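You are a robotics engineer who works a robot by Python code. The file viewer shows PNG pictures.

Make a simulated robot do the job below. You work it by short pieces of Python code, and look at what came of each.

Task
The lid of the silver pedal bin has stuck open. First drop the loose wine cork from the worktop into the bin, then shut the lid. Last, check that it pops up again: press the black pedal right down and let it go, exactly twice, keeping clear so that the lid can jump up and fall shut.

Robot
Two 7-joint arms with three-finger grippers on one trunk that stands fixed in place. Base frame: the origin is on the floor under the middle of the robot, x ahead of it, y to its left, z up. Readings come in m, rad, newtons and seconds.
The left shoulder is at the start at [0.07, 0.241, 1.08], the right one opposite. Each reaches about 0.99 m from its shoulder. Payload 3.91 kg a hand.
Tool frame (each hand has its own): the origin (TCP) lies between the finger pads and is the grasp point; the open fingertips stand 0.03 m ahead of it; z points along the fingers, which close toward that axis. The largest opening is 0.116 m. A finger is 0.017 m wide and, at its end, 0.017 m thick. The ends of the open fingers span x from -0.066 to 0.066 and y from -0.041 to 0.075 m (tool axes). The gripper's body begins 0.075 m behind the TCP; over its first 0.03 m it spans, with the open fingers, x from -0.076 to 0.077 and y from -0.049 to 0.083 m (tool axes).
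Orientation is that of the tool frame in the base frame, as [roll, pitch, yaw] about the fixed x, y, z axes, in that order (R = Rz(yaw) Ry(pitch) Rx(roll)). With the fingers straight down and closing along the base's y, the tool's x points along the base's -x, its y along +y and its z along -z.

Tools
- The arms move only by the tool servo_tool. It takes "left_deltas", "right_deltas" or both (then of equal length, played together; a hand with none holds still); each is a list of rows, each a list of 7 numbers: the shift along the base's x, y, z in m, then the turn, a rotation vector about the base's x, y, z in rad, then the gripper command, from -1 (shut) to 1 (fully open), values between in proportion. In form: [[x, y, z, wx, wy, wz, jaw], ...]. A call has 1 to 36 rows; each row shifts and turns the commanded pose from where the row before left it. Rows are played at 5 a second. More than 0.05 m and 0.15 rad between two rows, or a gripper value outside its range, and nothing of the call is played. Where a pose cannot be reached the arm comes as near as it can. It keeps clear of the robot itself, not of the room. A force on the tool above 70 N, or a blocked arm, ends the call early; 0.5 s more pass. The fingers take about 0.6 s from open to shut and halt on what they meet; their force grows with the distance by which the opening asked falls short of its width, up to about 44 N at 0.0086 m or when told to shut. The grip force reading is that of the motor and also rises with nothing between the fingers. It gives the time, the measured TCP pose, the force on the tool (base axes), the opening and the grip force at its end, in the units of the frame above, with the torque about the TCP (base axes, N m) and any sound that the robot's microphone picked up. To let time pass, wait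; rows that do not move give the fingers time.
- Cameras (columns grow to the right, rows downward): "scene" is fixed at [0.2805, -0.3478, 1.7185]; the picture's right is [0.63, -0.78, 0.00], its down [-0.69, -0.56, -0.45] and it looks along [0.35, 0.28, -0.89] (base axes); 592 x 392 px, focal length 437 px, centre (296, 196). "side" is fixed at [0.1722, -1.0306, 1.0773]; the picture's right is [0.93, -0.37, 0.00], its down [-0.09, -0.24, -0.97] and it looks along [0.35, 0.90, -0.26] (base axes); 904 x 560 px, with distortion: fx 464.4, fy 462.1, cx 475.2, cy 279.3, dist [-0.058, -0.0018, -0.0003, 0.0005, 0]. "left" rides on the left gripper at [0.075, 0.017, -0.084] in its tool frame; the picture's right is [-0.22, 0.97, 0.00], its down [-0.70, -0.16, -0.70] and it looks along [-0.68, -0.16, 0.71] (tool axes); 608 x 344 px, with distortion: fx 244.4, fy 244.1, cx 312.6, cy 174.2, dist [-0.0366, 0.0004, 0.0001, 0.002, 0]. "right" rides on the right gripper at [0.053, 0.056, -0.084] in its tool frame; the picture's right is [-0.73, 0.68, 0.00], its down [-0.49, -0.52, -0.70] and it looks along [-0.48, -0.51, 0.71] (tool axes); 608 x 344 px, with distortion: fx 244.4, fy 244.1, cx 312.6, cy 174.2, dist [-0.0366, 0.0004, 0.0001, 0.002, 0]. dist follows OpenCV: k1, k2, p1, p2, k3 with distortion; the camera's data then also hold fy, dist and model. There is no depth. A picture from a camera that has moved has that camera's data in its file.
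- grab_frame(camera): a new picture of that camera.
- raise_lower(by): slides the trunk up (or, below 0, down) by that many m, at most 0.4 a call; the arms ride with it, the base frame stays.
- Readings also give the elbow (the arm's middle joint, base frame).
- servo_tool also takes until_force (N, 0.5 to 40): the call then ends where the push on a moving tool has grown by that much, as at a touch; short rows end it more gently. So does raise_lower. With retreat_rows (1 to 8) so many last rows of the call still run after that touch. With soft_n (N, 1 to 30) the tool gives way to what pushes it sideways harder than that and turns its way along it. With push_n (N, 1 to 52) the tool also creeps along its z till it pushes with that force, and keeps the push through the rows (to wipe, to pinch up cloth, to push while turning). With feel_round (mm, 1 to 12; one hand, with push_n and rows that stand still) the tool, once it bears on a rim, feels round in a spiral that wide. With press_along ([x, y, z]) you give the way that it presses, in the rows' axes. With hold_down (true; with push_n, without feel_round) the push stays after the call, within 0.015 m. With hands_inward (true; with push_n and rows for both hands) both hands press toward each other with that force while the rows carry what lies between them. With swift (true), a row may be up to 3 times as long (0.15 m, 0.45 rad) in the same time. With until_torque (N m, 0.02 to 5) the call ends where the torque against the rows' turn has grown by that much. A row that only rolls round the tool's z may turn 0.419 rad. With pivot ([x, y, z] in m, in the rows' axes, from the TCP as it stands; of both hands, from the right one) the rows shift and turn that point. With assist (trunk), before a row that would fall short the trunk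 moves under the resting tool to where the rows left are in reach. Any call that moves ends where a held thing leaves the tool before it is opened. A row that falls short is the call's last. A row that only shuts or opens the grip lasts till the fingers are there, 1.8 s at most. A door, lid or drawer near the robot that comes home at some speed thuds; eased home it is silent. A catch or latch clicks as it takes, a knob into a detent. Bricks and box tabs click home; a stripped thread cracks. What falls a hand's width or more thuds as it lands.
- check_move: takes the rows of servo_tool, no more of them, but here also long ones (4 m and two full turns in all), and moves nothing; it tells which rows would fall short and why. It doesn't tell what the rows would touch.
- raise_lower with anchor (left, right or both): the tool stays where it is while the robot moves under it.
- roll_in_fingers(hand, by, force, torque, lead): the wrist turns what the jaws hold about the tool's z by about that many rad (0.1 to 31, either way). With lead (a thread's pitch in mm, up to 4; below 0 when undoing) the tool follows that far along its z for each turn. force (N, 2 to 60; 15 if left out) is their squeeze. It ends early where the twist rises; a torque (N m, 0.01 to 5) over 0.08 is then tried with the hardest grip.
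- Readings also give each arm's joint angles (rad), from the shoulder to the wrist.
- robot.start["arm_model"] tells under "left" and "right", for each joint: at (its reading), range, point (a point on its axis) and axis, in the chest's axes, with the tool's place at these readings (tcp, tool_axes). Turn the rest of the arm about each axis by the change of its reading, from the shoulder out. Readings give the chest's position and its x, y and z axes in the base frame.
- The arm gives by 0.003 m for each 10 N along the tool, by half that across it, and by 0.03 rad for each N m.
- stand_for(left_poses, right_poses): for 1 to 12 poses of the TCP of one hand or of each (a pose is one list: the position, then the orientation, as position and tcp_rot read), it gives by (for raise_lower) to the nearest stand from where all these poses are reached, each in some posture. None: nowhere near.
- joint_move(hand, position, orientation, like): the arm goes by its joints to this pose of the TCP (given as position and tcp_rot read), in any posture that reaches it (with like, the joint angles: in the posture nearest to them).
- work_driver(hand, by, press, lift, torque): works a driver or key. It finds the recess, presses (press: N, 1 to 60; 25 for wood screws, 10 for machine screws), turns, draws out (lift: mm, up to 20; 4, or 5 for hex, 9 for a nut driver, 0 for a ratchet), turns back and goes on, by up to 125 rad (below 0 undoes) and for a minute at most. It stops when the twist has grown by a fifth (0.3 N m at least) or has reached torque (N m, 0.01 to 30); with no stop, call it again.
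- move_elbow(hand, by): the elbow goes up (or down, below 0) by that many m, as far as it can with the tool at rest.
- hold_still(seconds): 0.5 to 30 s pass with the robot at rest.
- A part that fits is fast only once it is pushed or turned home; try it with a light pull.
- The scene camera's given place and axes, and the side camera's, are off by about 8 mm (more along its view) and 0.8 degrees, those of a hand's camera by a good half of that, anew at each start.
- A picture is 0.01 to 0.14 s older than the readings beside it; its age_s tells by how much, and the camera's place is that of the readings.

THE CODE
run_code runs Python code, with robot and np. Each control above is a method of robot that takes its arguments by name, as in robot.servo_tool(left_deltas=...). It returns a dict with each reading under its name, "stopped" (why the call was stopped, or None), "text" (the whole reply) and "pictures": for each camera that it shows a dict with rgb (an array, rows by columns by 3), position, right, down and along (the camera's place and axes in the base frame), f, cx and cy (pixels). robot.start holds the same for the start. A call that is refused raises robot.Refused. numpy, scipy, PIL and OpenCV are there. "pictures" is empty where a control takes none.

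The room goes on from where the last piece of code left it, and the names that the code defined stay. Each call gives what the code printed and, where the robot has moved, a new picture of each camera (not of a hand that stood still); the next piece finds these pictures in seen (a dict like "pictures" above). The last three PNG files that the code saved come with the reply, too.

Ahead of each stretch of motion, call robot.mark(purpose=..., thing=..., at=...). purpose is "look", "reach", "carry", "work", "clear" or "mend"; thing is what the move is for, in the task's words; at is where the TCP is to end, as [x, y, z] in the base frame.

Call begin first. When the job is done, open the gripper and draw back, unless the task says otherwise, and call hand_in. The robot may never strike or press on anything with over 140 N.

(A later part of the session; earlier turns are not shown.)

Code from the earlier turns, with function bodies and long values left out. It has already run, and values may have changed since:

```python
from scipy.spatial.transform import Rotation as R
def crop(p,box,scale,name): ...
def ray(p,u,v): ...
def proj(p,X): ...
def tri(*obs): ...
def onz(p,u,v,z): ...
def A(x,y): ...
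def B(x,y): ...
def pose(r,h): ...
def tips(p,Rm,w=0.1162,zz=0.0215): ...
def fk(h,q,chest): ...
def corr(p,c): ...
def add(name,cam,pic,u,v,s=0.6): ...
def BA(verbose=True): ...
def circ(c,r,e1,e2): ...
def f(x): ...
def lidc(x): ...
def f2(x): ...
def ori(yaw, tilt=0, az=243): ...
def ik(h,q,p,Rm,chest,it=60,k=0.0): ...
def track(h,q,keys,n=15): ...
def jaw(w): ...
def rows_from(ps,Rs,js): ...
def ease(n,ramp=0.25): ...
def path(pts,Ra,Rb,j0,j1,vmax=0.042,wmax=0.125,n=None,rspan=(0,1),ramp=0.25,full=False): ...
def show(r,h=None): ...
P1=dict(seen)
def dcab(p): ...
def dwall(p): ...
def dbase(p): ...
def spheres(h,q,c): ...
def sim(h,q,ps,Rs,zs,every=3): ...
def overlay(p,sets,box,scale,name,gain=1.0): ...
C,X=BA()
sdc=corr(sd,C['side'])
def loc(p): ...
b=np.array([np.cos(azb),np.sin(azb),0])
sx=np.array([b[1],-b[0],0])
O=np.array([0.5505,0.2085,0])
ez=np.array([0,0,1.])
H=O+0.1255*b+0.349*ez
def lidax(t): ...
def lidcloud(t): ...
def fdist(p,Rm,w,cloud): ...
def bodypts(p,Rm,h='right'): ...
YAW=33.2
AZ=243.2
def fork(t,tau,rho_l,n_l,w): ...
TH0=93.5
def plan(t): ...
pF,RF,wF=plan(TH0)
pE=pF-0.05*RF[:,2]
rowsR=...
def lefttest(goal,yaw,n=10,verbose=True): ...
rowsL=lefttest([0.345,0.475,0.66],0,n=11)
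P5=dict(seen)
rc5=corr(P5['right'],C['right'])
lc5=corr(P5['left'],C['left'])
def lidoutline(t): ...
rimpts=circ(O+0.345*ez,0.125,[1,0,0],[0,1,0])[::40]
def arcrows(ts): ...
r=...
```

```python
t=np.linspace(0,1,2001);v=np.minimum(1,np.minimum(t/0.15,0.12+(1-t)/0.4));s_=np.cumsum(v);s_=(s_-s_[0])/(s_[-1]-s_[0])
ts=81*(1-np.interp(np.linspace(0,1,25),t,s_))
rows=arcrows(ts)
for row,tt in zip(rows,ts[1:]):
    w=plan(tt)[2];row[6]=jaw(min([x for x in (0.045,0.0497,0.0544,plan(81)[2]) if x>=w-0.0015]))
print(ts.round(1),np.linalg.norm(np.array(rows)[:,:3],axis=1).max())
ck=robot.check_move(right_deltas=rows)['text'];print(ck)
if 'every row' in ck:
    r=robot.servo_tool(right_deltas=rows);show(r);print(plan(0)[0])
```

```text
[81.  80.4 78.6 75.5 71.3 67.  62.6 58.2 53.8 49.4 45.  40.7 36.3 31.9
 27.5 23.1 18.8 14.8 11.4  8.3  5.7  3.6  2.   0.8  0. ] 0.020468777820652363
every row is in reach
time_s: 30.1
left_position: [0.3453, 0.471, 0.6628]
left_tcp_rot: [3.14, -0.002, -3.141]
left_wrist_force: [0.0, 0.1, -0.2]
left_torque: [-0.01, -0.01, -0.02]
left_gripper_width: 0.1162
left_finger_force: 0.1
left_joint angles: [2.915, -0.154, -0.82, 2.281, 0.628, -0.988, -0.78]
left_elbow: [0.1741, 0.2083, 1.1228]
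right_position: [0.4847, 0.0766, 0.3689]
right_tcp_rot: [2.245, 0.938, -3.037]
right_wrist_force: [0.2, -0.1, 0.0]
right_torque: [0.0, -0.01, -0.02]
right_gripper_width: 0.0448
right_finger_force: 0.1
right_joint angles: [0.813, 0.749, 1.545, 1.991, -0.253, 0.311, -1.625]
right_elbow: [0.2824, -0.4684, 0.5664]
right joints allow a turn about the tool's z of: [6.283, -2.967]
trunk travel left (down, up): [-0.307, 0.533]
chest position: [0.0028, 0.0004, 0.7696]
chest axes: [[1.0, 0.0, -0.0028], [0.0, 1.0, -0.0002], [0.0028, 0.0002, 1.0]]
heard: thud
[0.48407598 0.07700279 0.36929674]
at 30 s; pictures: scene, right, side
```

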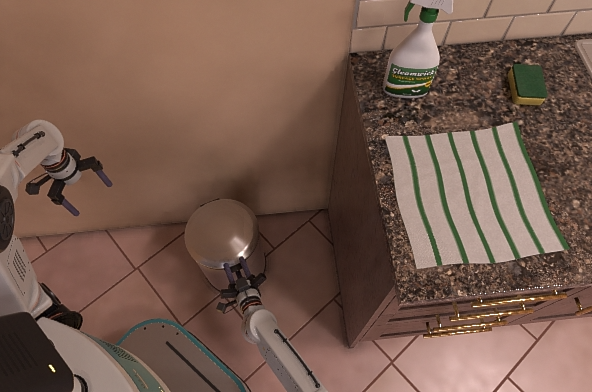

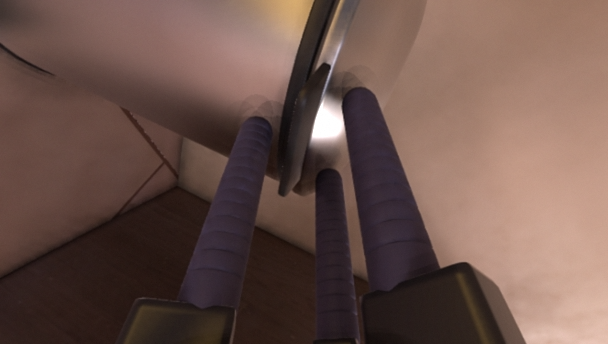

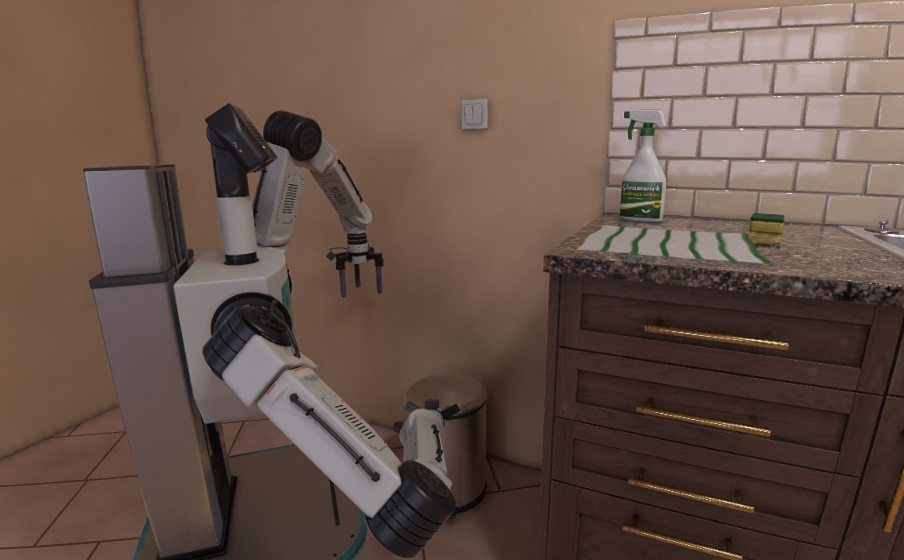

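```python
r6=r;P6=dict(seen)
rc6=corr(P6['right'],C['right'])
overlay(rc6,[lidoutline(0),rimpts,tips(*pose(r,'right'),w=r['right_gripper_width'])],(220,0,440,210),4.5,'a.png',1.3)
g=robot.grab_frame(camera='left');PL6=g['pictures']['left']
overlay(corr(PL6,C['left']),[rimpts,circ(O,0.125,[1,0,0],[0,1,0])[::40]],(130,30,310,230),5,'b.png',1.5)
overlay(corr(P6['scene'],C['scene']),[rimpts],(170,185,290,320),7,'c.png',1.3)
```

```text
at 30 s; pictures: a.png, b.png, c.png
```

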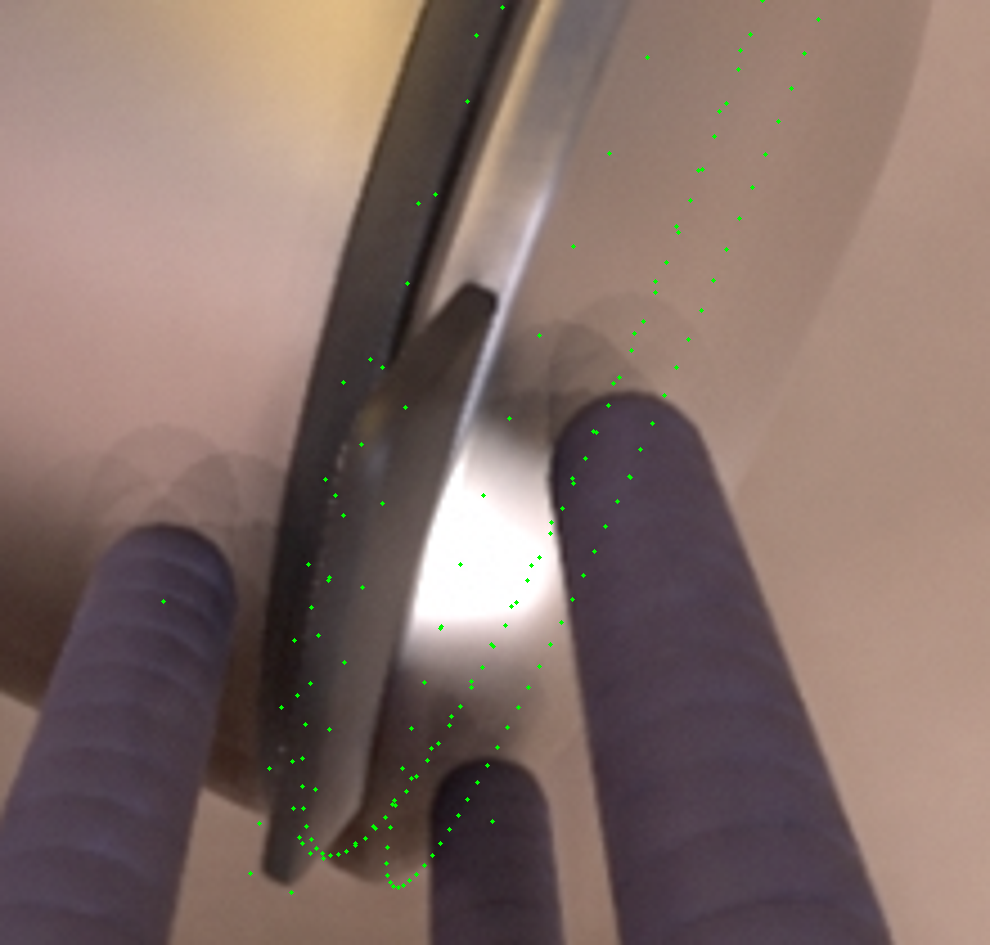

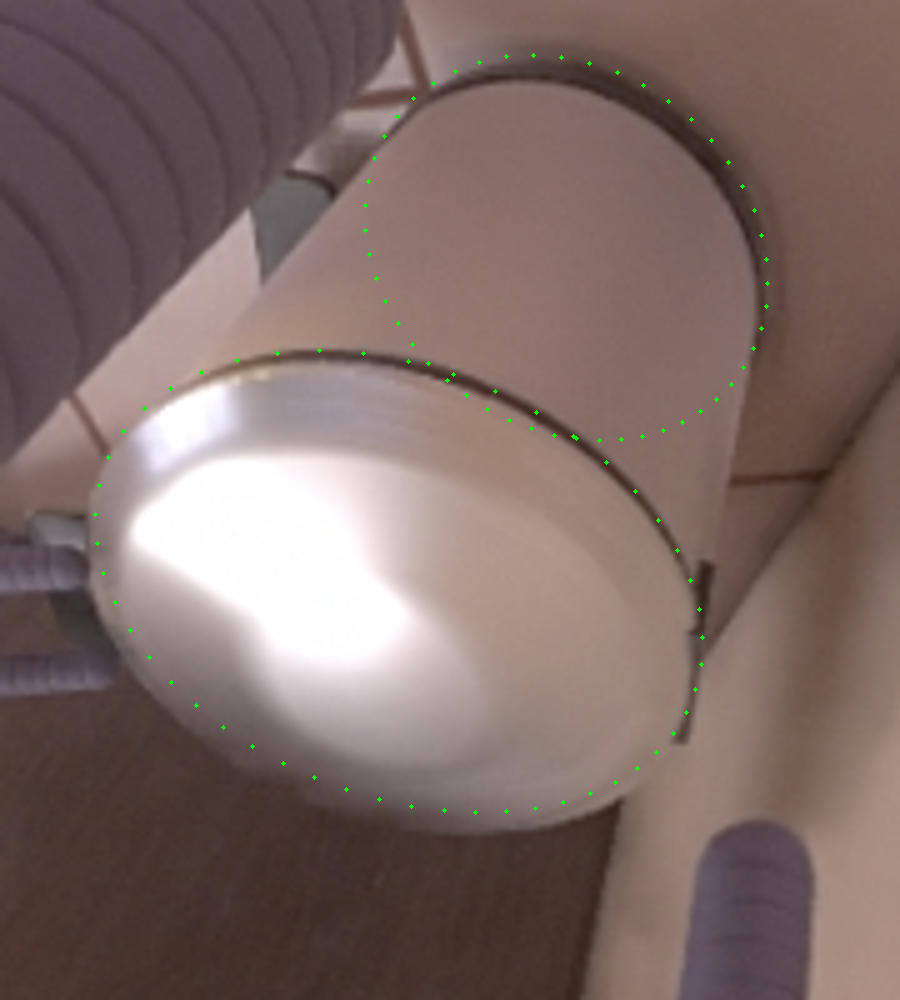

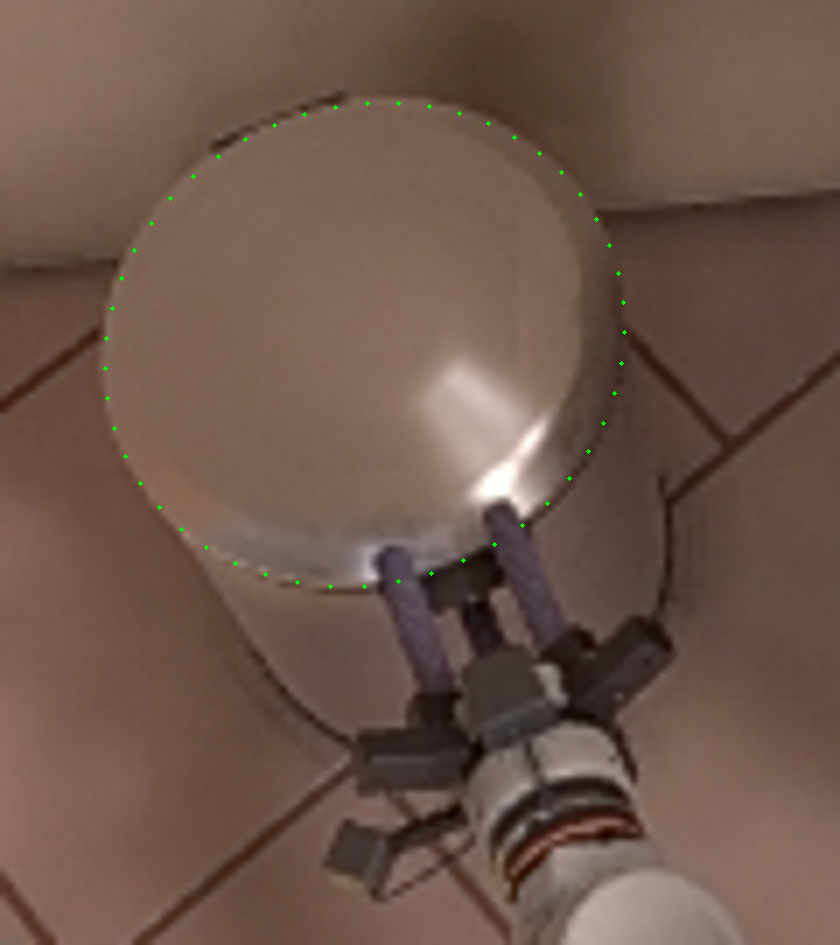

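```python
p,Rm=pose(r,'right')
TAU=33;RP=ori(YAW,TAU,AZ);WS=0.0026
def pedal_tcp(y,z,s=0.0):  # TCP for the lowest fingertip's underside at local y, height z
    return O+s*sx+y*b+(z+0.0085)*ez-tips(np.zeros(3),RP,WS)[1]
pP=pedal_tcp(-0.160,0.075);print(pP,loc(pP))
rowsA=path([p,p-0.05*Rm[:,2]],Rm,Rm,jaw(.045),jaw(.045),n=3)
p1=p-0.05*Rm[:,2]
def L2W(y,z): return O+y*b+z*ez
print(loc(p),loc(p1))
pts=[p,p-0.025*Rm[:,2],L2W(-0.197,0.385),L2W(-0.222,0.345),L2W(-0.215,0.25),L2W(-0.19,0.16),pP]
rows,ps,Rs=path(pts,Rm,RP,jaw(.045),-1,n=15,rspan=(0.14,0.8),full=True)
s_=ease(15);ws=np.interp(s_,[0,0.3,0.8,1],[.045,.045,0,0])
for row,w in zip(rows,ws[1:]): row[6]=jaw(w)
print(np.linalg.norm(np.array(rows)[:,:3],axis=1).max(),np.linalg.norm(np.array(rows)[:,3:6],axis=1).max())
bincloud=np.r_[lidcloud(0),np.array([O+0.125*np.array([np.cos(a),np.sin(a),0])+z*ez for a in np.linspace(3.2,5.3,120) for z in np.linspace(0,.345,120)])]
for i in range(len(ps)): print(i,loc(ps[i]),round(ws[i],3),fdist(ps[i],Rs[i],max(ws[i],WS),bincloud).round(3),'%.3f'%np.linalg.norm(bodypts(ps[i],Rs[i])[:,None]-bincloud[None],axis=2).min())
Q=sim('right',r['right_joint angles'],list(ps)+[pedal_tcp(-.158,0.01)],Rs+[RP],0.77,2)
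print(robot.check_move(right_deltas=rows+[[0,0,-0.04,0,0,0,-1],[0,0,-0.03,0,0,0,-1]])['text'])
```

```text
[0.47678568 0.06257046 0.10686888] [-0.     -0.1635  0.1069]
[ 0.0007 -0.1474  0.3689] [ 0.0007 -0.1939  0.3874]
0.03123025863570881 0.08305729651568133
0 [ 0.0007 -0.1474  0.3689] 0.045 [0.006 0.005 0.006] 0.103
1 [ 0.0008 -0.1513  0.3704] 0.045 [0.008 0.007 0.008] 0.107
2 [ 0.0008 -0.163   0.375 ] 0.045 [0.017 0.008 0.017] 0.117
3 [ 0.0004 -0.1823  0.3828] 0.045 [0.028 0.023 0.028] 0.136
4 [-2.000e-04 -2.085e-01  3.777e-01] 0.045 [0.04  0.051 0.04 ] 0.152
5 [-0.     -0.221   0.3494] 0.045 [0.044 0.075 0.044] 0.144
6 [ 1.000e-04 -2.252e-01  3.185e-01] 0.039 [0.057 0.089 0.057] 0.129
7 [ 1.000e-04 -2.230e-01  2.874e-01] 0.031 [0.066 0.088 0.066] 0.113
8 [ 0.     -0.2166  0.2568] 0.023 [0.061 0.081 0.061] 0.098
9 [-0.     -0.2095  0.2264] 0.015 [0.056 0.074 0.056] 0.091
10 [-0.     -0.202   0.1961] 0.007 [0.051 0.065 0.051] 0.091
11 [-0.     -0.1925  0.1664] 0.0 [0.043 0.055 0.043] 0.076
12 [ 0.     -0.181   0.1399] 0.0 [0.032 0.044 0.032] 0.065
13 [ 0.     -0.1714  0.1214] 0.0 [0.022 0.034 0.022] 0.056
14 [ 0.     -0.1655  0.1105] 0.0 [0.016 0.028 0.016] 0.051
15 [ 0.     -0.1635  0.1069] 0.0 [0.014 0.027 0.014] 0.049
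0 [0.48 0.08 0.37] q [ 0.81  0.75  1.55  1.99 -0.26  0.31 -1.62] e 0.0 elb [ 0.28 -0.47  0.57] cab 0.158 wall 0.374 base 0.149
2 [0.48 0.06 0.37] q [ 0.8   0.79  1.55  2.03 -0.26  0.3  -1.62] e 0.0 elb [ 0.27 -0.48  0.57] cab 0.162 wall 0.388 base 0.146
4 [0.46 0.02 0.38] q [ 0.84  0.91  1.49  2.13 -0.23  0.31 -1.64] e 0.0 elb [ 0.26 -0.51  0.6 ] cab 0.172 wall 0.428 base 0.133
6 [0.45 0.01 0.32] q [ 0.96  0.87  1.31  2.06 -0.13  0.38 -1.71] e 0.0 elb [ 0.28 -0.5   0.61] cab 0.162 wall 0.428 base 0.104
8 [0.45 0.02 0.26] q [ 1.05  0.72  1.17  1.93 -0.    0.47 -1.77] e 0.0 elb [ 0.32 -0.46  0.61] cab 0.136 wall 0.403 base 0.087
10 [0.46 0.03 0.2 ] q [ 1.11  0.53  1.04  1.76  0.17  0.52 -1.81] e 0.0 elb [ 0.36 -0.4   0.61] cab 0.102 wall 0.372 base 0.089
12 [0.47 0.05 0.14] q [ 1.08  0.38  1.    1.56  0.27  0.49 -1.83] e 0.0 elb [ 0.38 -0.35  0.59] cab 0.095 wall 0.345 base 0.101
14 [0.48 0.06 0.11] q [ 1.03  0.31  1.    1.43  0.29  0.43 -1.82] e 0.0 elb [ 0.37 -0.33  0.57] cab 0.104 wall 0.330 base 0.108
16 [0.48 0.06 0.04] q [ 0.89  0.21  1.01  1.15  0.31  0.28 -1.81] e 0.0 elb [ 0.35 -0.29  0.53] cab 0.137 wall 0.326 base 0.106
every row is in reach
at 30 s; pictures: scene, side
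```

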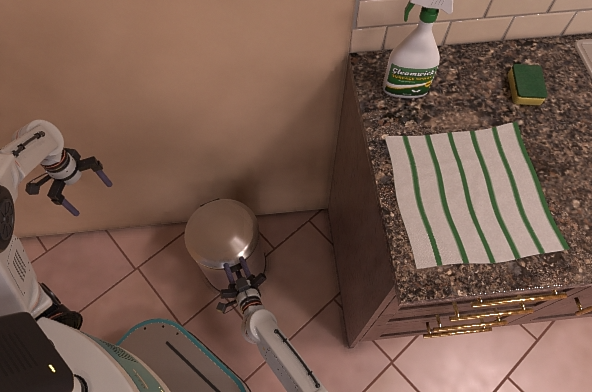

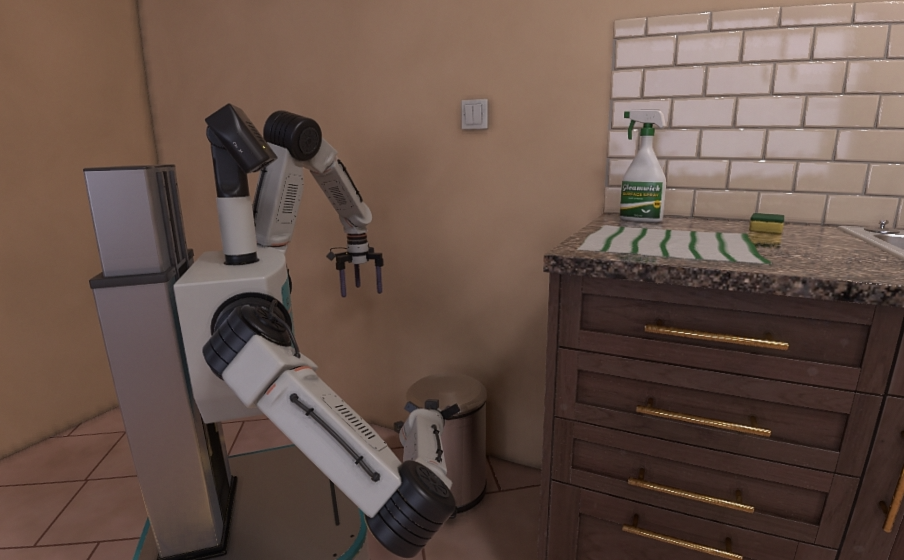

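```python
robot.mark(purpose='reach',thing='black pedal',at=[float(x) for x in pP])
r=robot.servo_tool(right_deltas=rows);show(r)
```

```text
time_s: 33.4
left_position: [0.3453, 0.4713, 0.6626]
left_tcp_rot: [3.14, -0.002, -3.141]
left_wrist_force: [-0.2, 0.1, 0.9]
left_torque: [-0.01, -0.01, 0.02]
left_gripper_width: 0.1162
left_finger_force: 0.1
left_joint angles: [2.913, -0.15, -0.819, 2.285, 0.627, -0.981, -0.784]
left_elbow: [0.1754, 0.2089, 1.1272]
right_position: [0.4769, 0.063, 0.1069]
right_tcp_rot: [2.829, 0.49, -2.638]
right_wrist_force: [0.0, 0.0, -1.0]
right_torque: [-0.04, 0.01, 0.03]
right_gripper_width: 0.0084
right_finger_force: 43.3
right_joint angles: [1.023, 0.302, 1.004, 1.41, 0.307, 0.424, -1.84]
right_elbow: [0.3711, -0.3245, 0.5683]
right joints allow a turn about the tool's z of: [6.283, -3.142]
trunk travel left (down, up): [-0.307, 0.533]
chest position: [0.0028, 0.0011, 0.7706]
chest axes: [[1.0, 0.0, -0.0031], [0.0, 1.0, -0.0007], [0.0031, 0.0007, 1.0]]
at 34 s; pictures: scene, right, side
```

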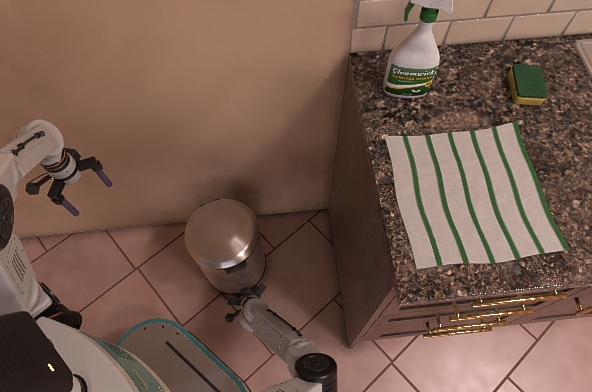

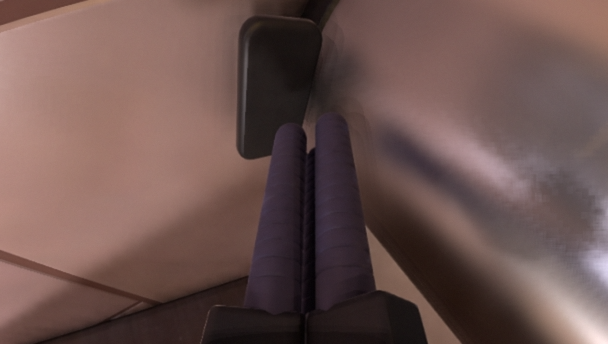

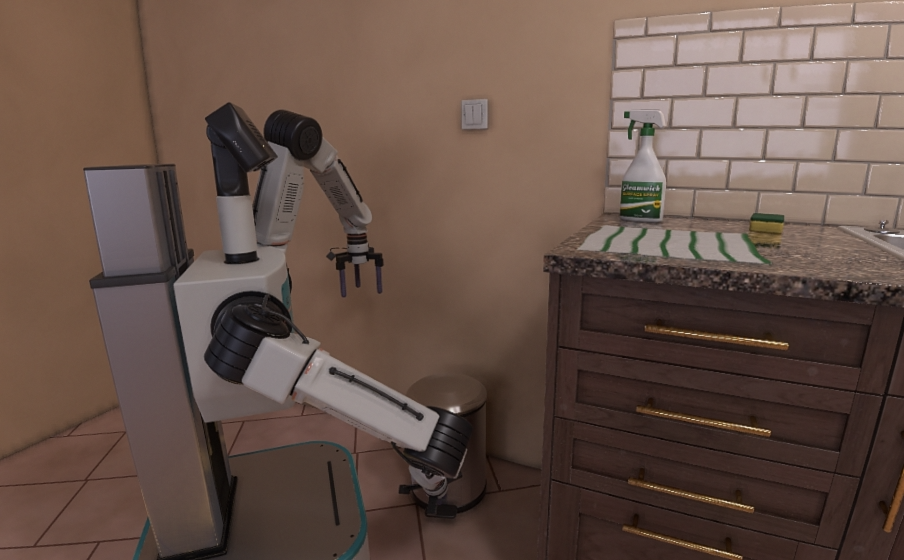

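```python
r7=r;P7=dict(seen);WS=0.0084
rc7=corr(P7['right'],C['right'])
T7=tips(*pose(r,'right'),w=WS);print([loc(t) for t in T7])
overlay(rc7,[[X[k] for k in ['pFL','pFR','pBL','pBR']],T7,[O+b*y+0.038*ez for y in(-.16,)],circ(O+0.018*ez,0.122,[1,0,0],[0,1,0])[::20]],(210,0,390,180),5,'a.png',1.6)
overlay(corr(P1['side'],C['side']),[],(415,490,470,530),16,'b.png',1.9)
overlay(corr(P1['scene'],C['scene']),[],(225,275,275,315),16,'c.png',1.6)
```

```text
[array([-0.0111, -0.1461,  0.0923]), array([-1.00e-04, -1.62e-01,  8.19e-02]), array([ 0.0109, -0.146 ,  0.0923])]
at 34 s; pictures: a.png, b.png, c.png
```

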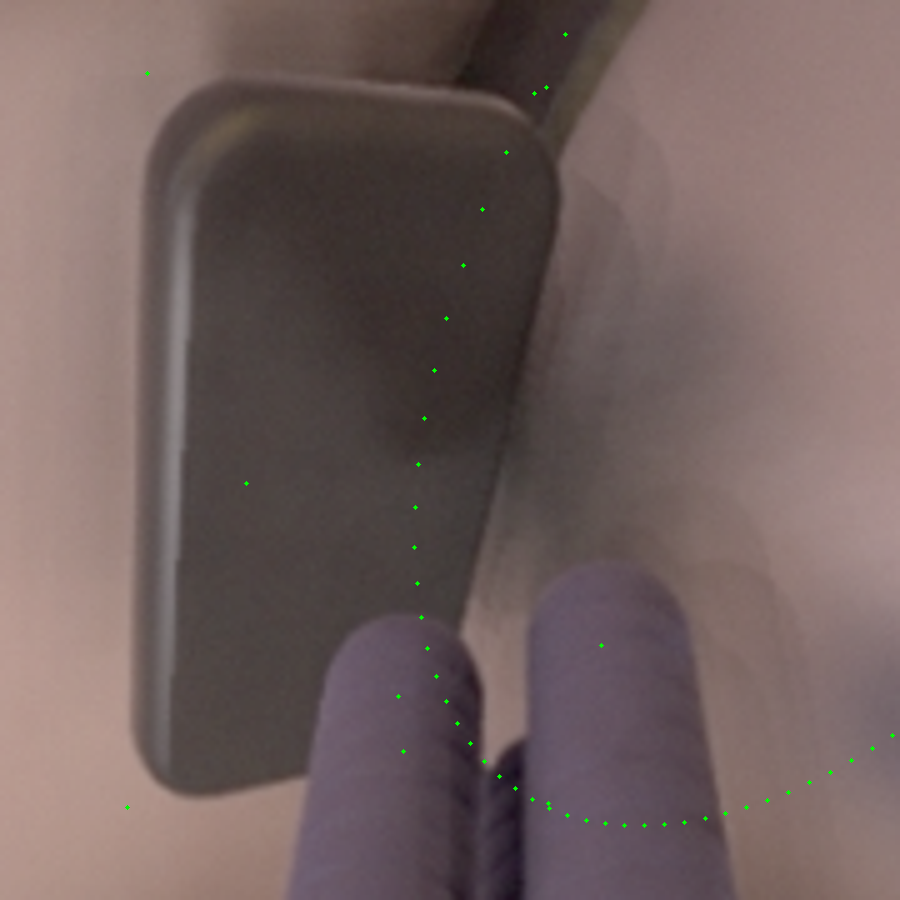

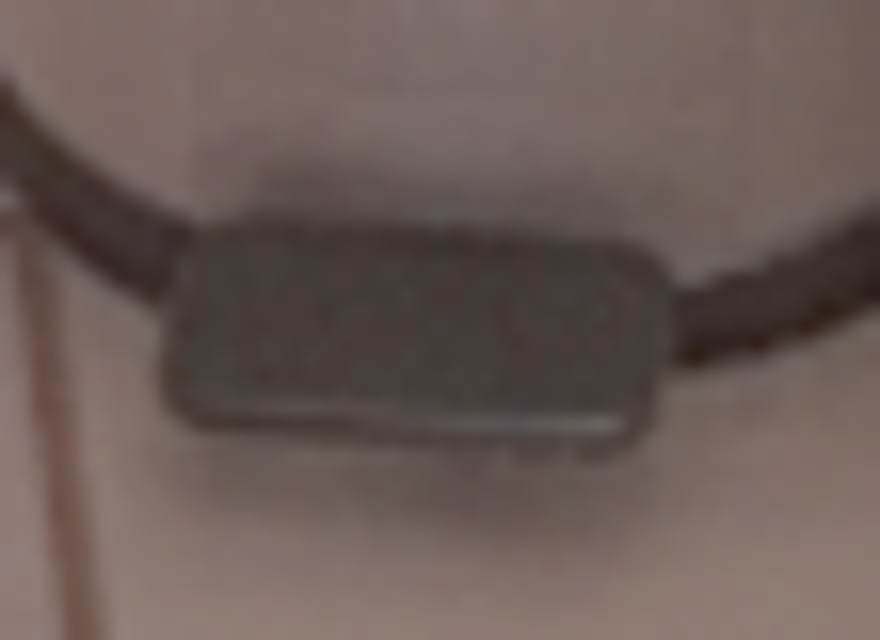

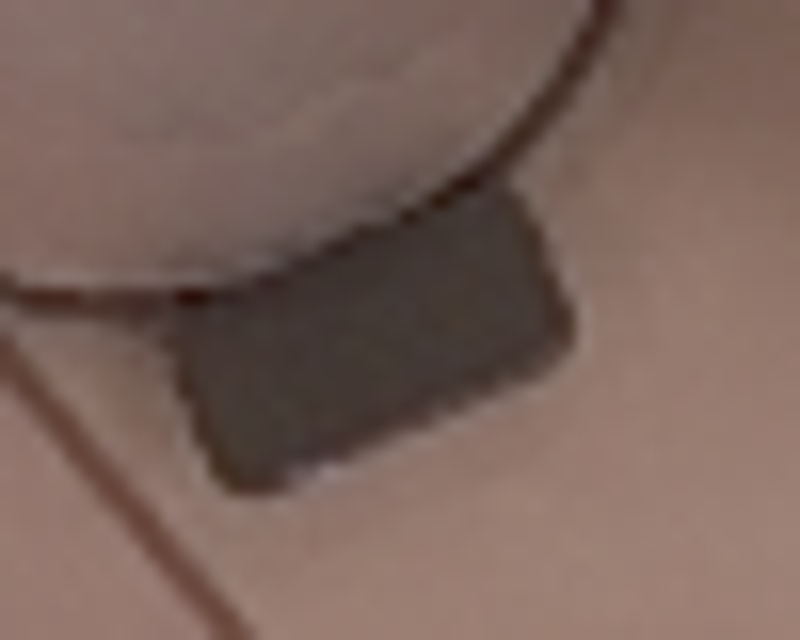

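```python
p,Rm=pose(r,'right')
pH=pedal_tcp(-0.159,0.073);pD=pedal_tcp(-0.159,0.020)
robot.mark(purpose='work',thing='black pedal',at=[float(x) for x in pD])
d=pD-p
dz=[0.012,0.014,0.008,0.005,0.004,0.004,0.003];dz.append(-d[2]-sum(dz));print(dz)
rows=[[0,0,-x,0,0,0,-1.] for x in dz]
rows[0][0]=rows[1][0]=d[0]/2;rows[0][1]=rows[1][1]=d[1]/2
r=robot.servo_tool(right_deltas=rows,until_force=25);show(r)
print([loc(t) for t in tips(*pose(r,'right'),w=WS)])
```

```text
[0.012, 0.014, 0.008, 0.005, 0.004, 0.004, 0.003, np.float64(0.0034516670444825343)]
time_s: 36.7
left_position: [0.3452, 0.4714, 0.6627]
left_tcp_rot: [3.14, -0.002, -3.141]
left_wrist_force: [-0.2, -0.9, -0.3]
left_torque: [0.02, -0.01, 0.02]
left_gripper_width: 0.1162
left_finger_force: 0.0
left_joint angles: [2.913, -0.152, -0.819, 2.281, 0.627, -0.986, -0.78]
left_elbow: [0.1747, 0.207, 1.1238]
right_position: [0.4789, 0.0655, 0.056]
right_tcp_rot: [2.828, 0.49, -2.637]
right_wrist_force: [-1.7, -1.9, 9.1]
right_torque: [-0.04, 0.04, 0.01]
right_gripper_width: 0.0078
right_finger_force: 43.7
right_joint angles: [0.923, 0.234, 1.016, 1.218, 0.326, 0.323, -1.847]
right_elbow: [0.353, -0.3, 0.5337]
right joints allow a turn about the tool's z of: [4.014, -3.316]
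trunk travel left (down, up): [-0.307, 0.533]
chest position: [0.0012, 0.001, 0.7699]
chest axes: [[1.0, 0.0001, -0.0024], [-0.0001, 1.0, -0.0007], [0.0024, 0.0007, 1.0]]
heard: click
[array([-0.0105, -0.143 ,  0.0414]), array([ 0.0006, -0.1589,  0.0311]), array([ 0.0115, -0.1429,  0.0414])]
at 37 s; pictures: scene, right, side
```

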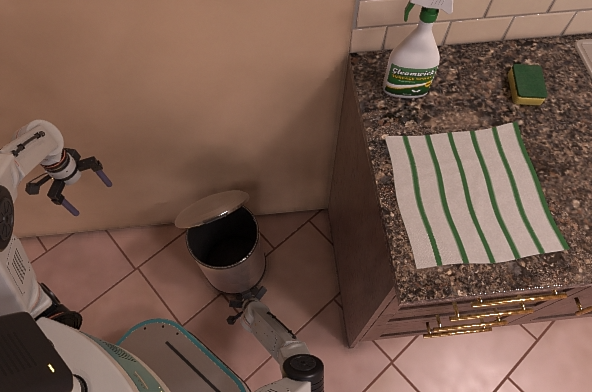

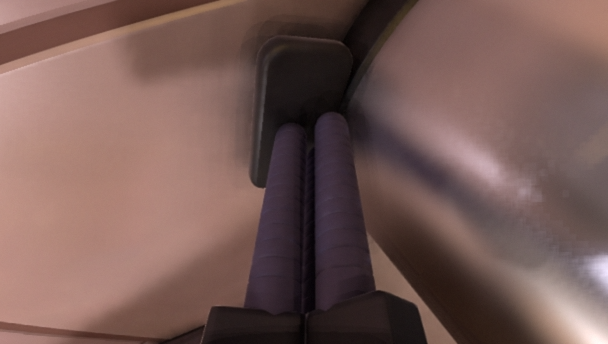

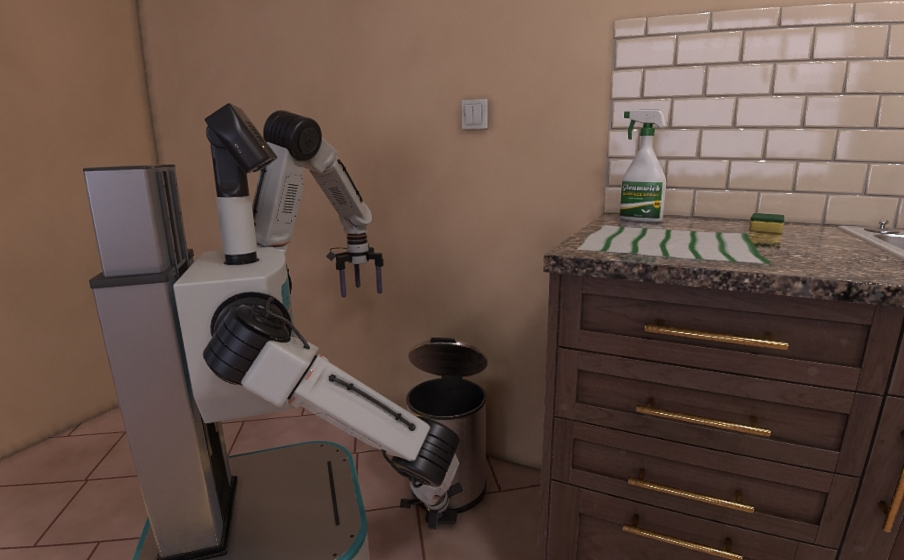

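```python
r8=r;P8=dict(seen)
def lidangle(u,v):
    ts_=np.arange(0,95,.25);pp=np.array([H+0.268*lidax(t)[0]+0.004*lidax(t)[1] for t in ts_]);dd=np.linalg.norm(proj(sdc,pp)-[u,v],axis=1);return ts_[dd.argmin()],dd.min()
print(lidangle(443,339))
r=robot.servo_tool(right_deltas=[[0,0,-0.002,0,0,0,-1.]]*3,until_force=14);show(r)
print([loc(t) for t in tips(*pose(r,'right'),w=WS)])
```

```text
(np.float64(49.5), np.float64(0.7058540500086041))
time_s: 39.9
left_position: [0.3452, 0.4714, 0.6626]
left_tcp_rot: [3.14, -0.002, -3.141]
left_wrist_force: [0.9, 0.1, 0.5]
left_torque: [-0.01, 0.01, 0.01]
left_gripper_width: 0.1162
left_finger_force: 0.1
left_joint angles: [2.915, -0.152, -0.82, 2.281, 0.627, -0.988, -0.78]
left_elbow: [0.1747, 0.207, 1.1238]
right_position: [0.4779, 0.0655, 0.0483]
right_tcp_rot: [2.826, 0.489, -2.638]
right_wrist_force: [-1.2, -1.1, 7.0]
right_torque: [-0.04, 0.06, -0.02]
right_gripper_width: 0.0078
right_finger_force: 44.4
right_joint angles: [0.909, 0.222, 1.016, 1.187, 0.328, 0.304, -1.841]
right_elbow: [0.349, -0.294, 0.531]
right joints allow a turn about the tool's z of: [3.84, -3.316]
trunk travel left (down, up): [-0.307, 0.533]
chest position: [0.0013, 0.001, 0.7699]
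chest axes: [[1.0, 0.0001, -0.0026], [-0.0001, 1.0, -0.0007], [0.0026, 0.0007, 1.0]]
[array([-0.0114, -0.1434,  0.0337]), array([-0.0004, -0.1593,  0.0234]), array([ 0.0106, -0.1433,  0.0337])]
at 40 s; pictures: scene, right, side
```

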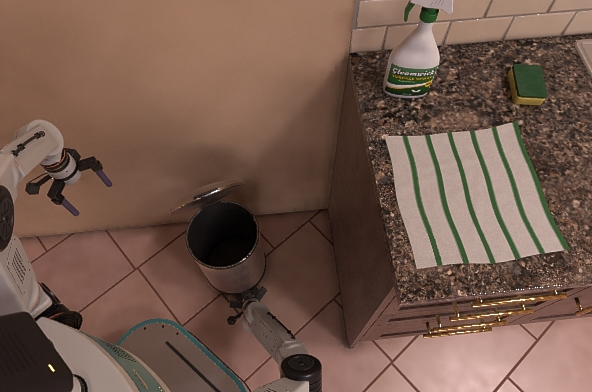

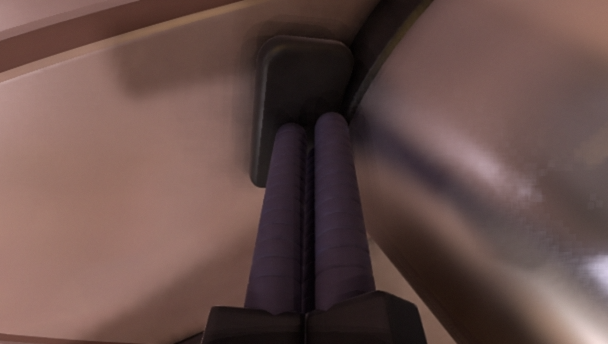

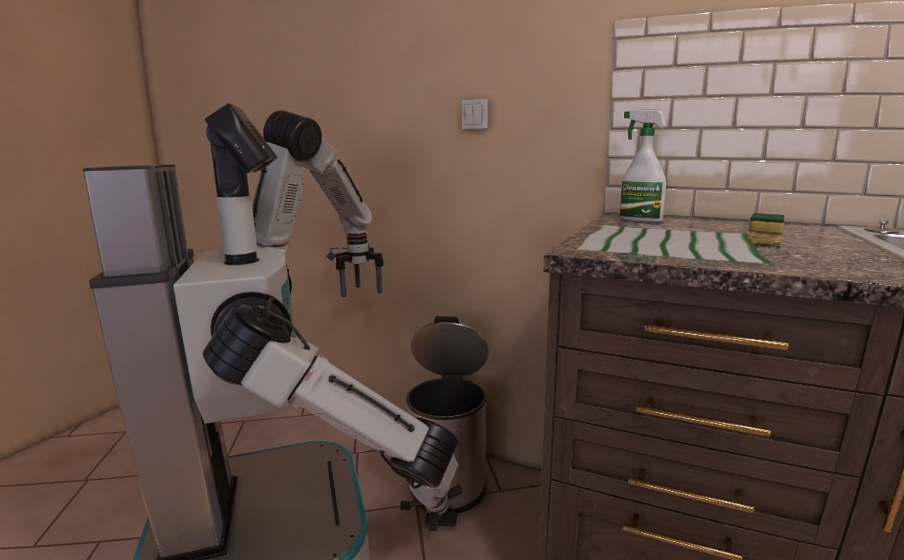

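```python
r9=r;P9=dict(seen)
print(lidangle(446,317))
r=robot.servo_tool(right_deltas=[[0,0,-0.002,0,0,0,-1.]]*3,until_force=12);show(r)
print([loc(t) for t in tips(*pose(r,'right'),w=WS)])
```

```text
(np.float64(67.25), np.float64(0.11306178896749267))
time_s: 43.3
left_position: [0.3454, 0.4714, 0.6629]
left_tcp_rot: [3.14, -0.002, -3.141]
left_wrist_force: [0.0, 0.2, -0.8]
left_torque: [-0.01, -0.01, -0.01]
left_gripper_width: 0.1162
left_finger_force: 0.1
left_joint angles: [2.915, -0.154, -0.82, 2.281, 0.627, -0.988, -0.78]
left_elbow: [0.1747, 0.207, 1.1238]
right_position: [0.478, 0.0651, 0.0481]
right_tcp_rot: [2.826, 0.49, -2.636]
right_wrist_force: [-1.0, -1.3, 3.9]
right_torque: [0.02, 0.02, 0.03]
right_gripper_width: 0.0078
right_finger_force: 43.6
right_joint angles: [0.911, 0.22, 1.011, 1.187, 0.325, 0.304, -1.834]
right_elbow: [0.348, -0.2947, 0.5287]
right joints allow a turn about the tool's z of: [3.84, -3.316]
trunk travel left (down, up): [-0.307, 0.533]
chest position: [0.0014, 0.001, 0.7698]
chest axes: [[1.0, 0.0, -0.0027], [0.0, 1.0, -0.0007], [0.0027, 0.0007, 1.0]]
stopped in row 3 (right hand): the force on the tool changed by as much as was asked; the commanded pose now lies on the row's line, as far along as the tool got
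[array([-0.0112, -0.1437,  0.0335]), array([-1.000e-04, -1.596e-01,  2.320e-02]), array([ 0.0108, -0.1436,  0.0335])]
at 43 s; pictures: scene, side
```

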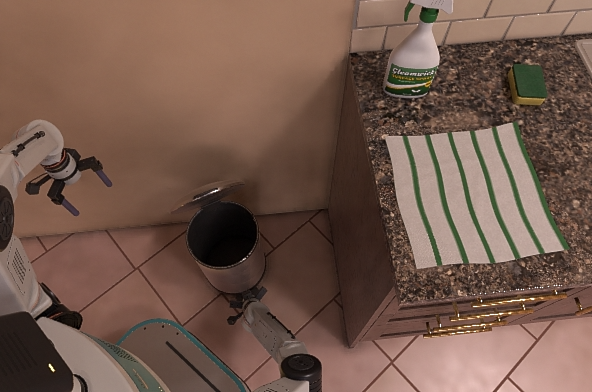

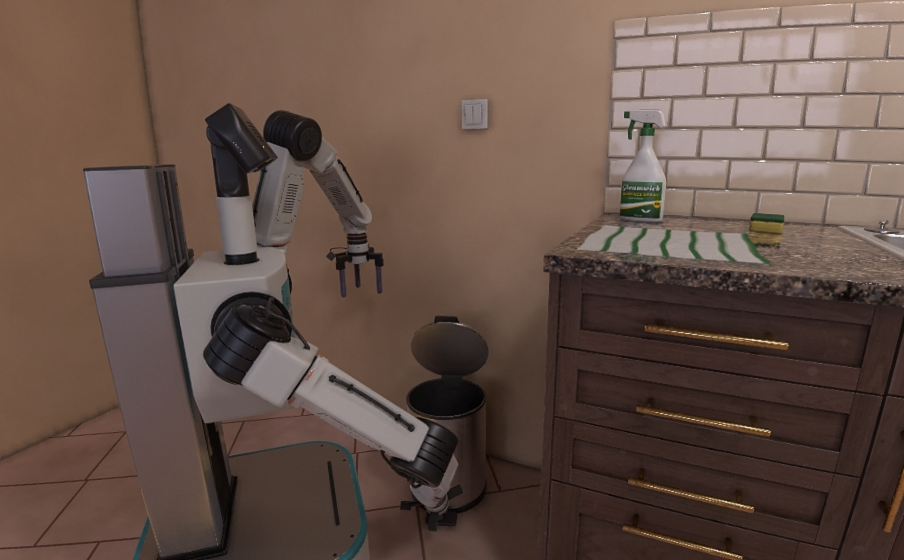

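```python
zstop=r['right_position'][2]
r=robot.servo_tool(right_deltas=[[0,0,x,0,0,0,-1.] for x in (0.007,0.012,0.013,0.009)]);show(r)
print([loc(t) for t in tips(*pose(r,'right'),w=WS)])
```

```text
time_s: 46.6
left_position: [0.3453, 0.4713, 0.6627]
left_tcp_rot: [3.14, -0.002, -3.141]
left_wrist_force: [0.2, 0.0, -0.1]
left_torque: [-0.01, 0.02, -0.01]
left_gripper_width: 0.1162
left_finger_force: 0.0
left_joint angles: [2.915, -0.154, -0.82, 2.283, 0.627, -0.988, -0.78]
left_elbow: [0.1747, 0.207, 1.1238]
right_position: [0.4783, 0.0652, 0.0895]
right_tcp_rot: [2.83, 0.49, -2.636]
right_wrist_force: [0.3, -0.7, 0.1]
right_torque: [-0.01, -0.04, -0.01]
right_gripper_width: 0.0078
right_finger_force: 44.1
right_joint angles: [0.998, 0.274, 0.997, 1.349, 0.305, 0.389, -1.82]
right_elbow: [0.3678, -0.3137, 0.5567]
right joints allow a turn about the tool's z of: [6.283, -3.316]
trunk travel left (down, up): [-0.307, 0.533]
chest position: [0.0017, 0.001, 0.7699]
chest axes: [[1.0, 0.0, -0.0031], [0.0, 1.0, -0.0007], [0.0031, 0.0007, 1.0]]
[array([-0.0109, -0.1435,  0.0749]), array([ 0.0002, -0.1595,  0.0645]), array([ 0.0111, -0.1434,  0.0749])]
at 47 s; pictures: scene, right, side
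```

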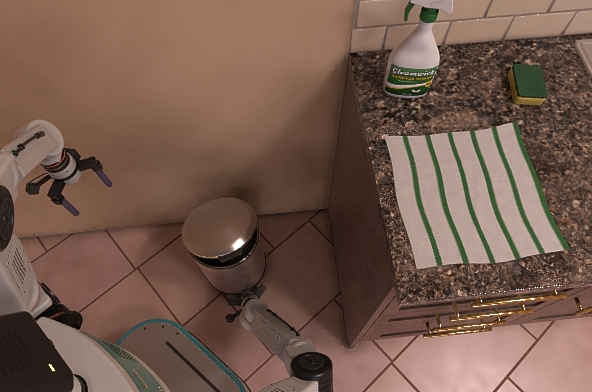

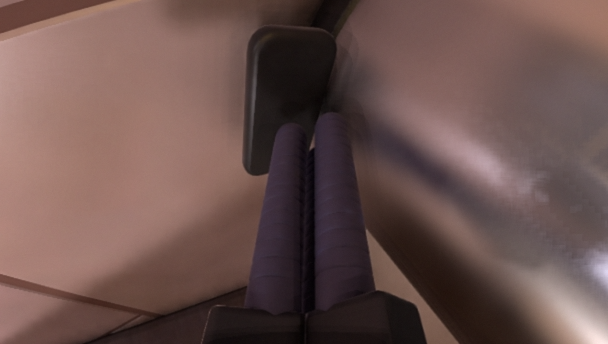

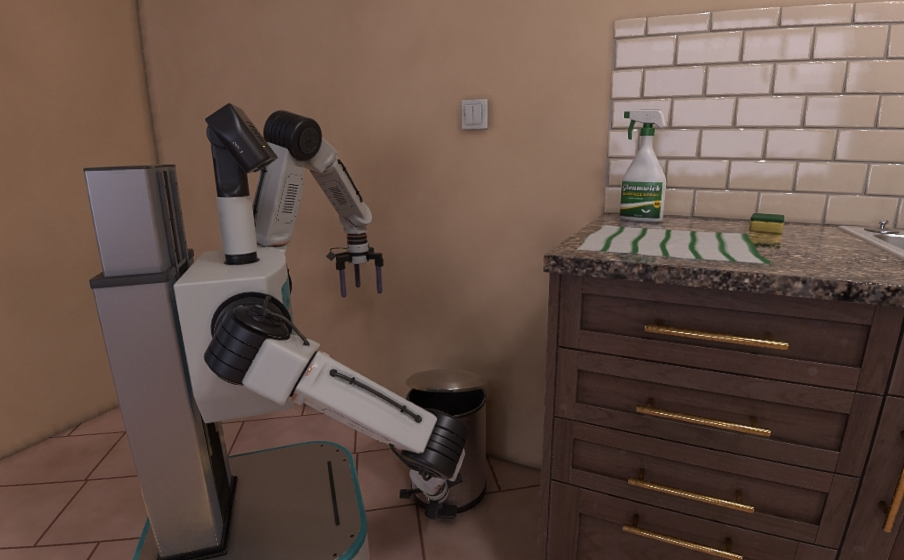

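```python
rr_=robot.hold_still(seconds=0.5);print([l for l in rr_['text'].split('\n') if 'heard' in l or 'time' in l or 'right_mean' in l])
gs=robot.grab_frame(camera='side')['pictures']['side'];gl=robot.grab_frame(camera='left')['pictures']['left'];gc=robot.grab_frame(camera='scene')['pictures']['scene']
overlay(corr(gl,C['left']),[rimpts],(130,30,310,230),4,'a.png',1.5)
overlay(gs,[],(380,340,520,540),4,'b.png',1.5)
overlay(corr(gc,C['scene']),[rimpts],(170,185,290,320),6,'c.png',1.3)
```

```text
['time_s: 49.2', 'right_mean force: [-0.28, 0.11, -0.23]', 'heard: thud']
at 50 s; pictures: scene, side, a.png, b.png, c.png
```

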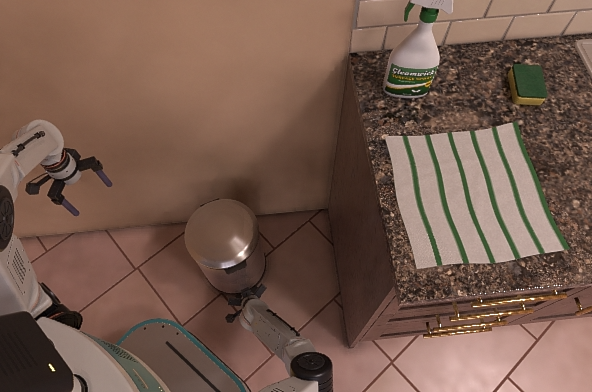

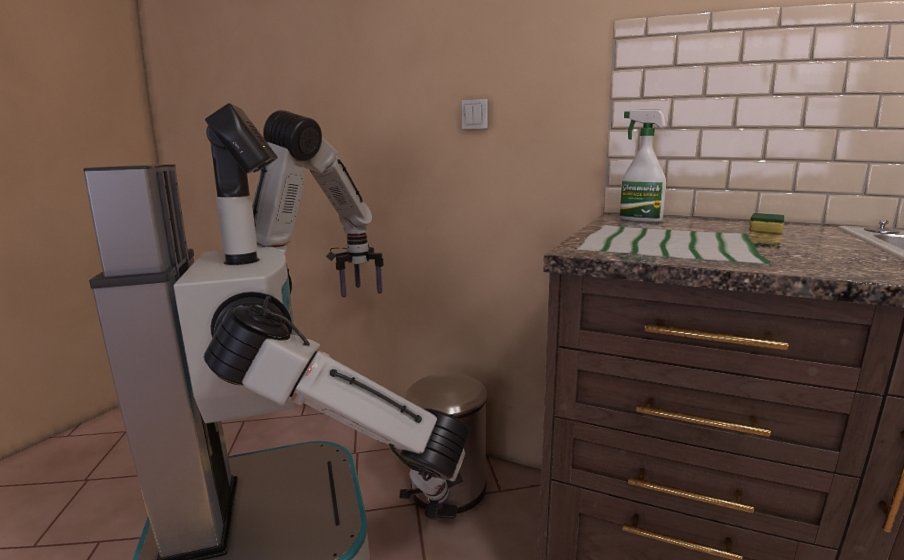

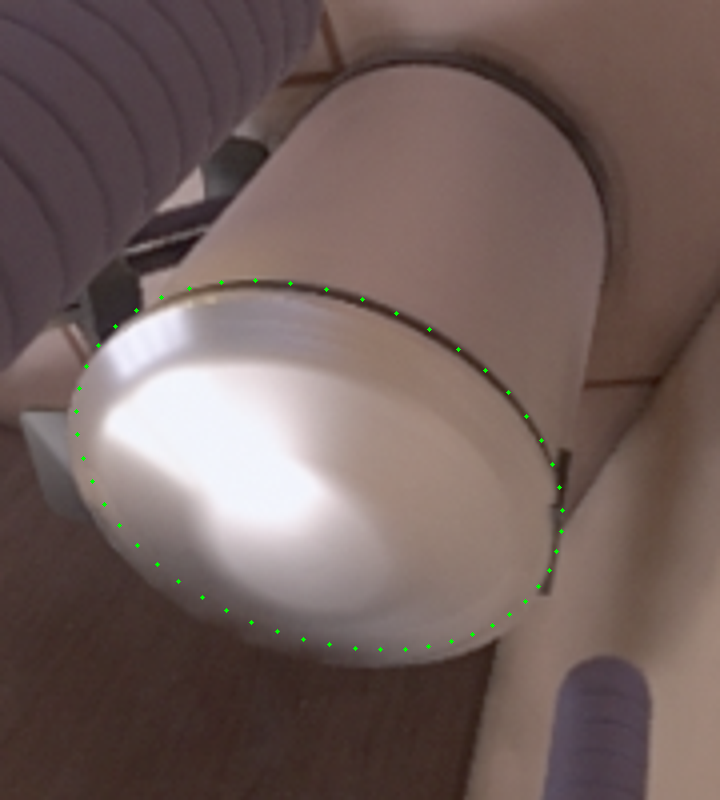

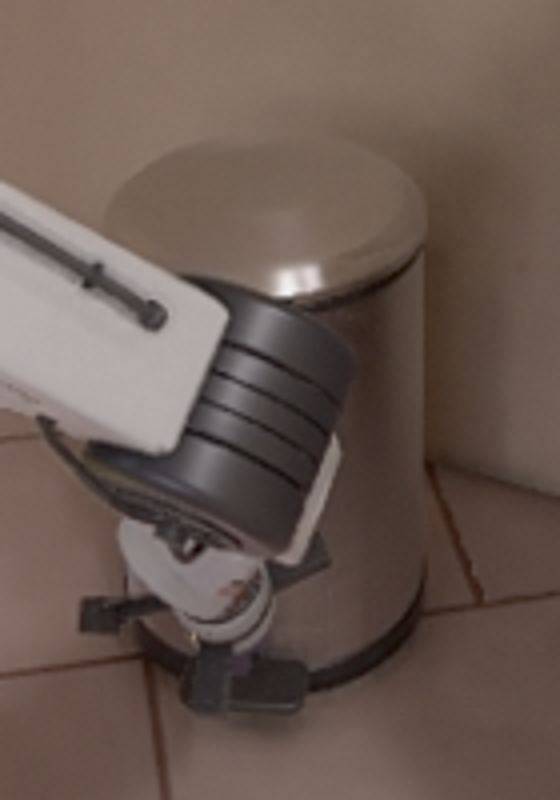

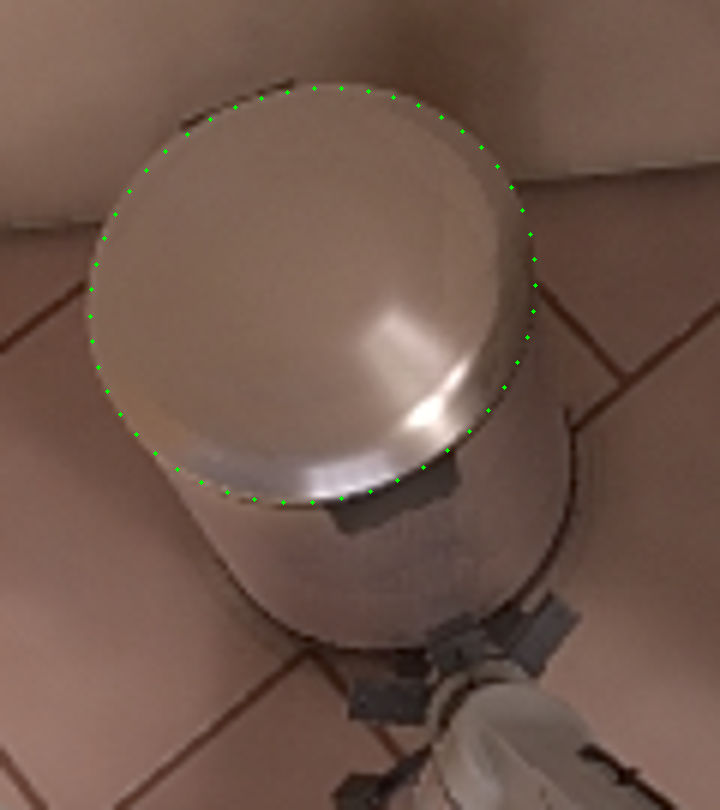

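```python
p,Rm=pose(r,'right')
robot.mark(purpose='work',thing='black pedal',at=[float(p[0]),float(p[1]),float(zstop)])
tot=p[2]-(zstop-0.003);dz=np.array([0.006,0.007,0.006,0.006,0.006,0.006,0.005,0.003]);dz*=tot/dz.sum()
r=robot.servo_tool(right_deltas=[[0,0,-float(x),0,0,0,-1.] for x in dz]+[[0,0,0,0,0,0,-1.]]);show(r)
```

```text
time_s: 52.2
left_position: [0.3451, 0.4713, 0.6629]
left_tcp_rot: [3.14, -0.002, -3.141]
left_wrist_force: [-0.5, 0.3, 0.9]
left_torque: [-0.03, 0.04, -0.01]
left_gripper_width: 0.1162
left_finger_force: 0.0
left_joint angles: [2.915, -0.152, -0.819, 2.283, 0.627, -0.986, -0.782]
left_elbow: [0.1738, 0.2065, 1.1232]
right_position: [0.4779, 0.0651, 0.048]
right_tcp_rot: [2.824, 0.493, -2.638]
right_wrist_force: [-0.3, -0.3, 12.3]
right_torque: [0.01, -0.02, 0.02]
right_gripper_width: 0.0078
right_finger_force: 44.0
right_joint angles: [0.902, 0.222, 1.025, 1.18, 0.333, 0.3, -1.855]
right_elbow: [0.3493, -0.2953, 0.5285]
right joints allow a turn about the tool's z of: [3.84, -3.316]
trunk travel left (down, up): [-0.307, 0.533]
chest position: [0.0011, 0.001, 0.7703]
chest axes: [[1.0, 0.0001, -0.0022], [-0.0001, 1.0, -0.0006], [0.0022, 0.0006, 1.0]]
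heard: click
at 52 s; pictures: scene, right, side
```

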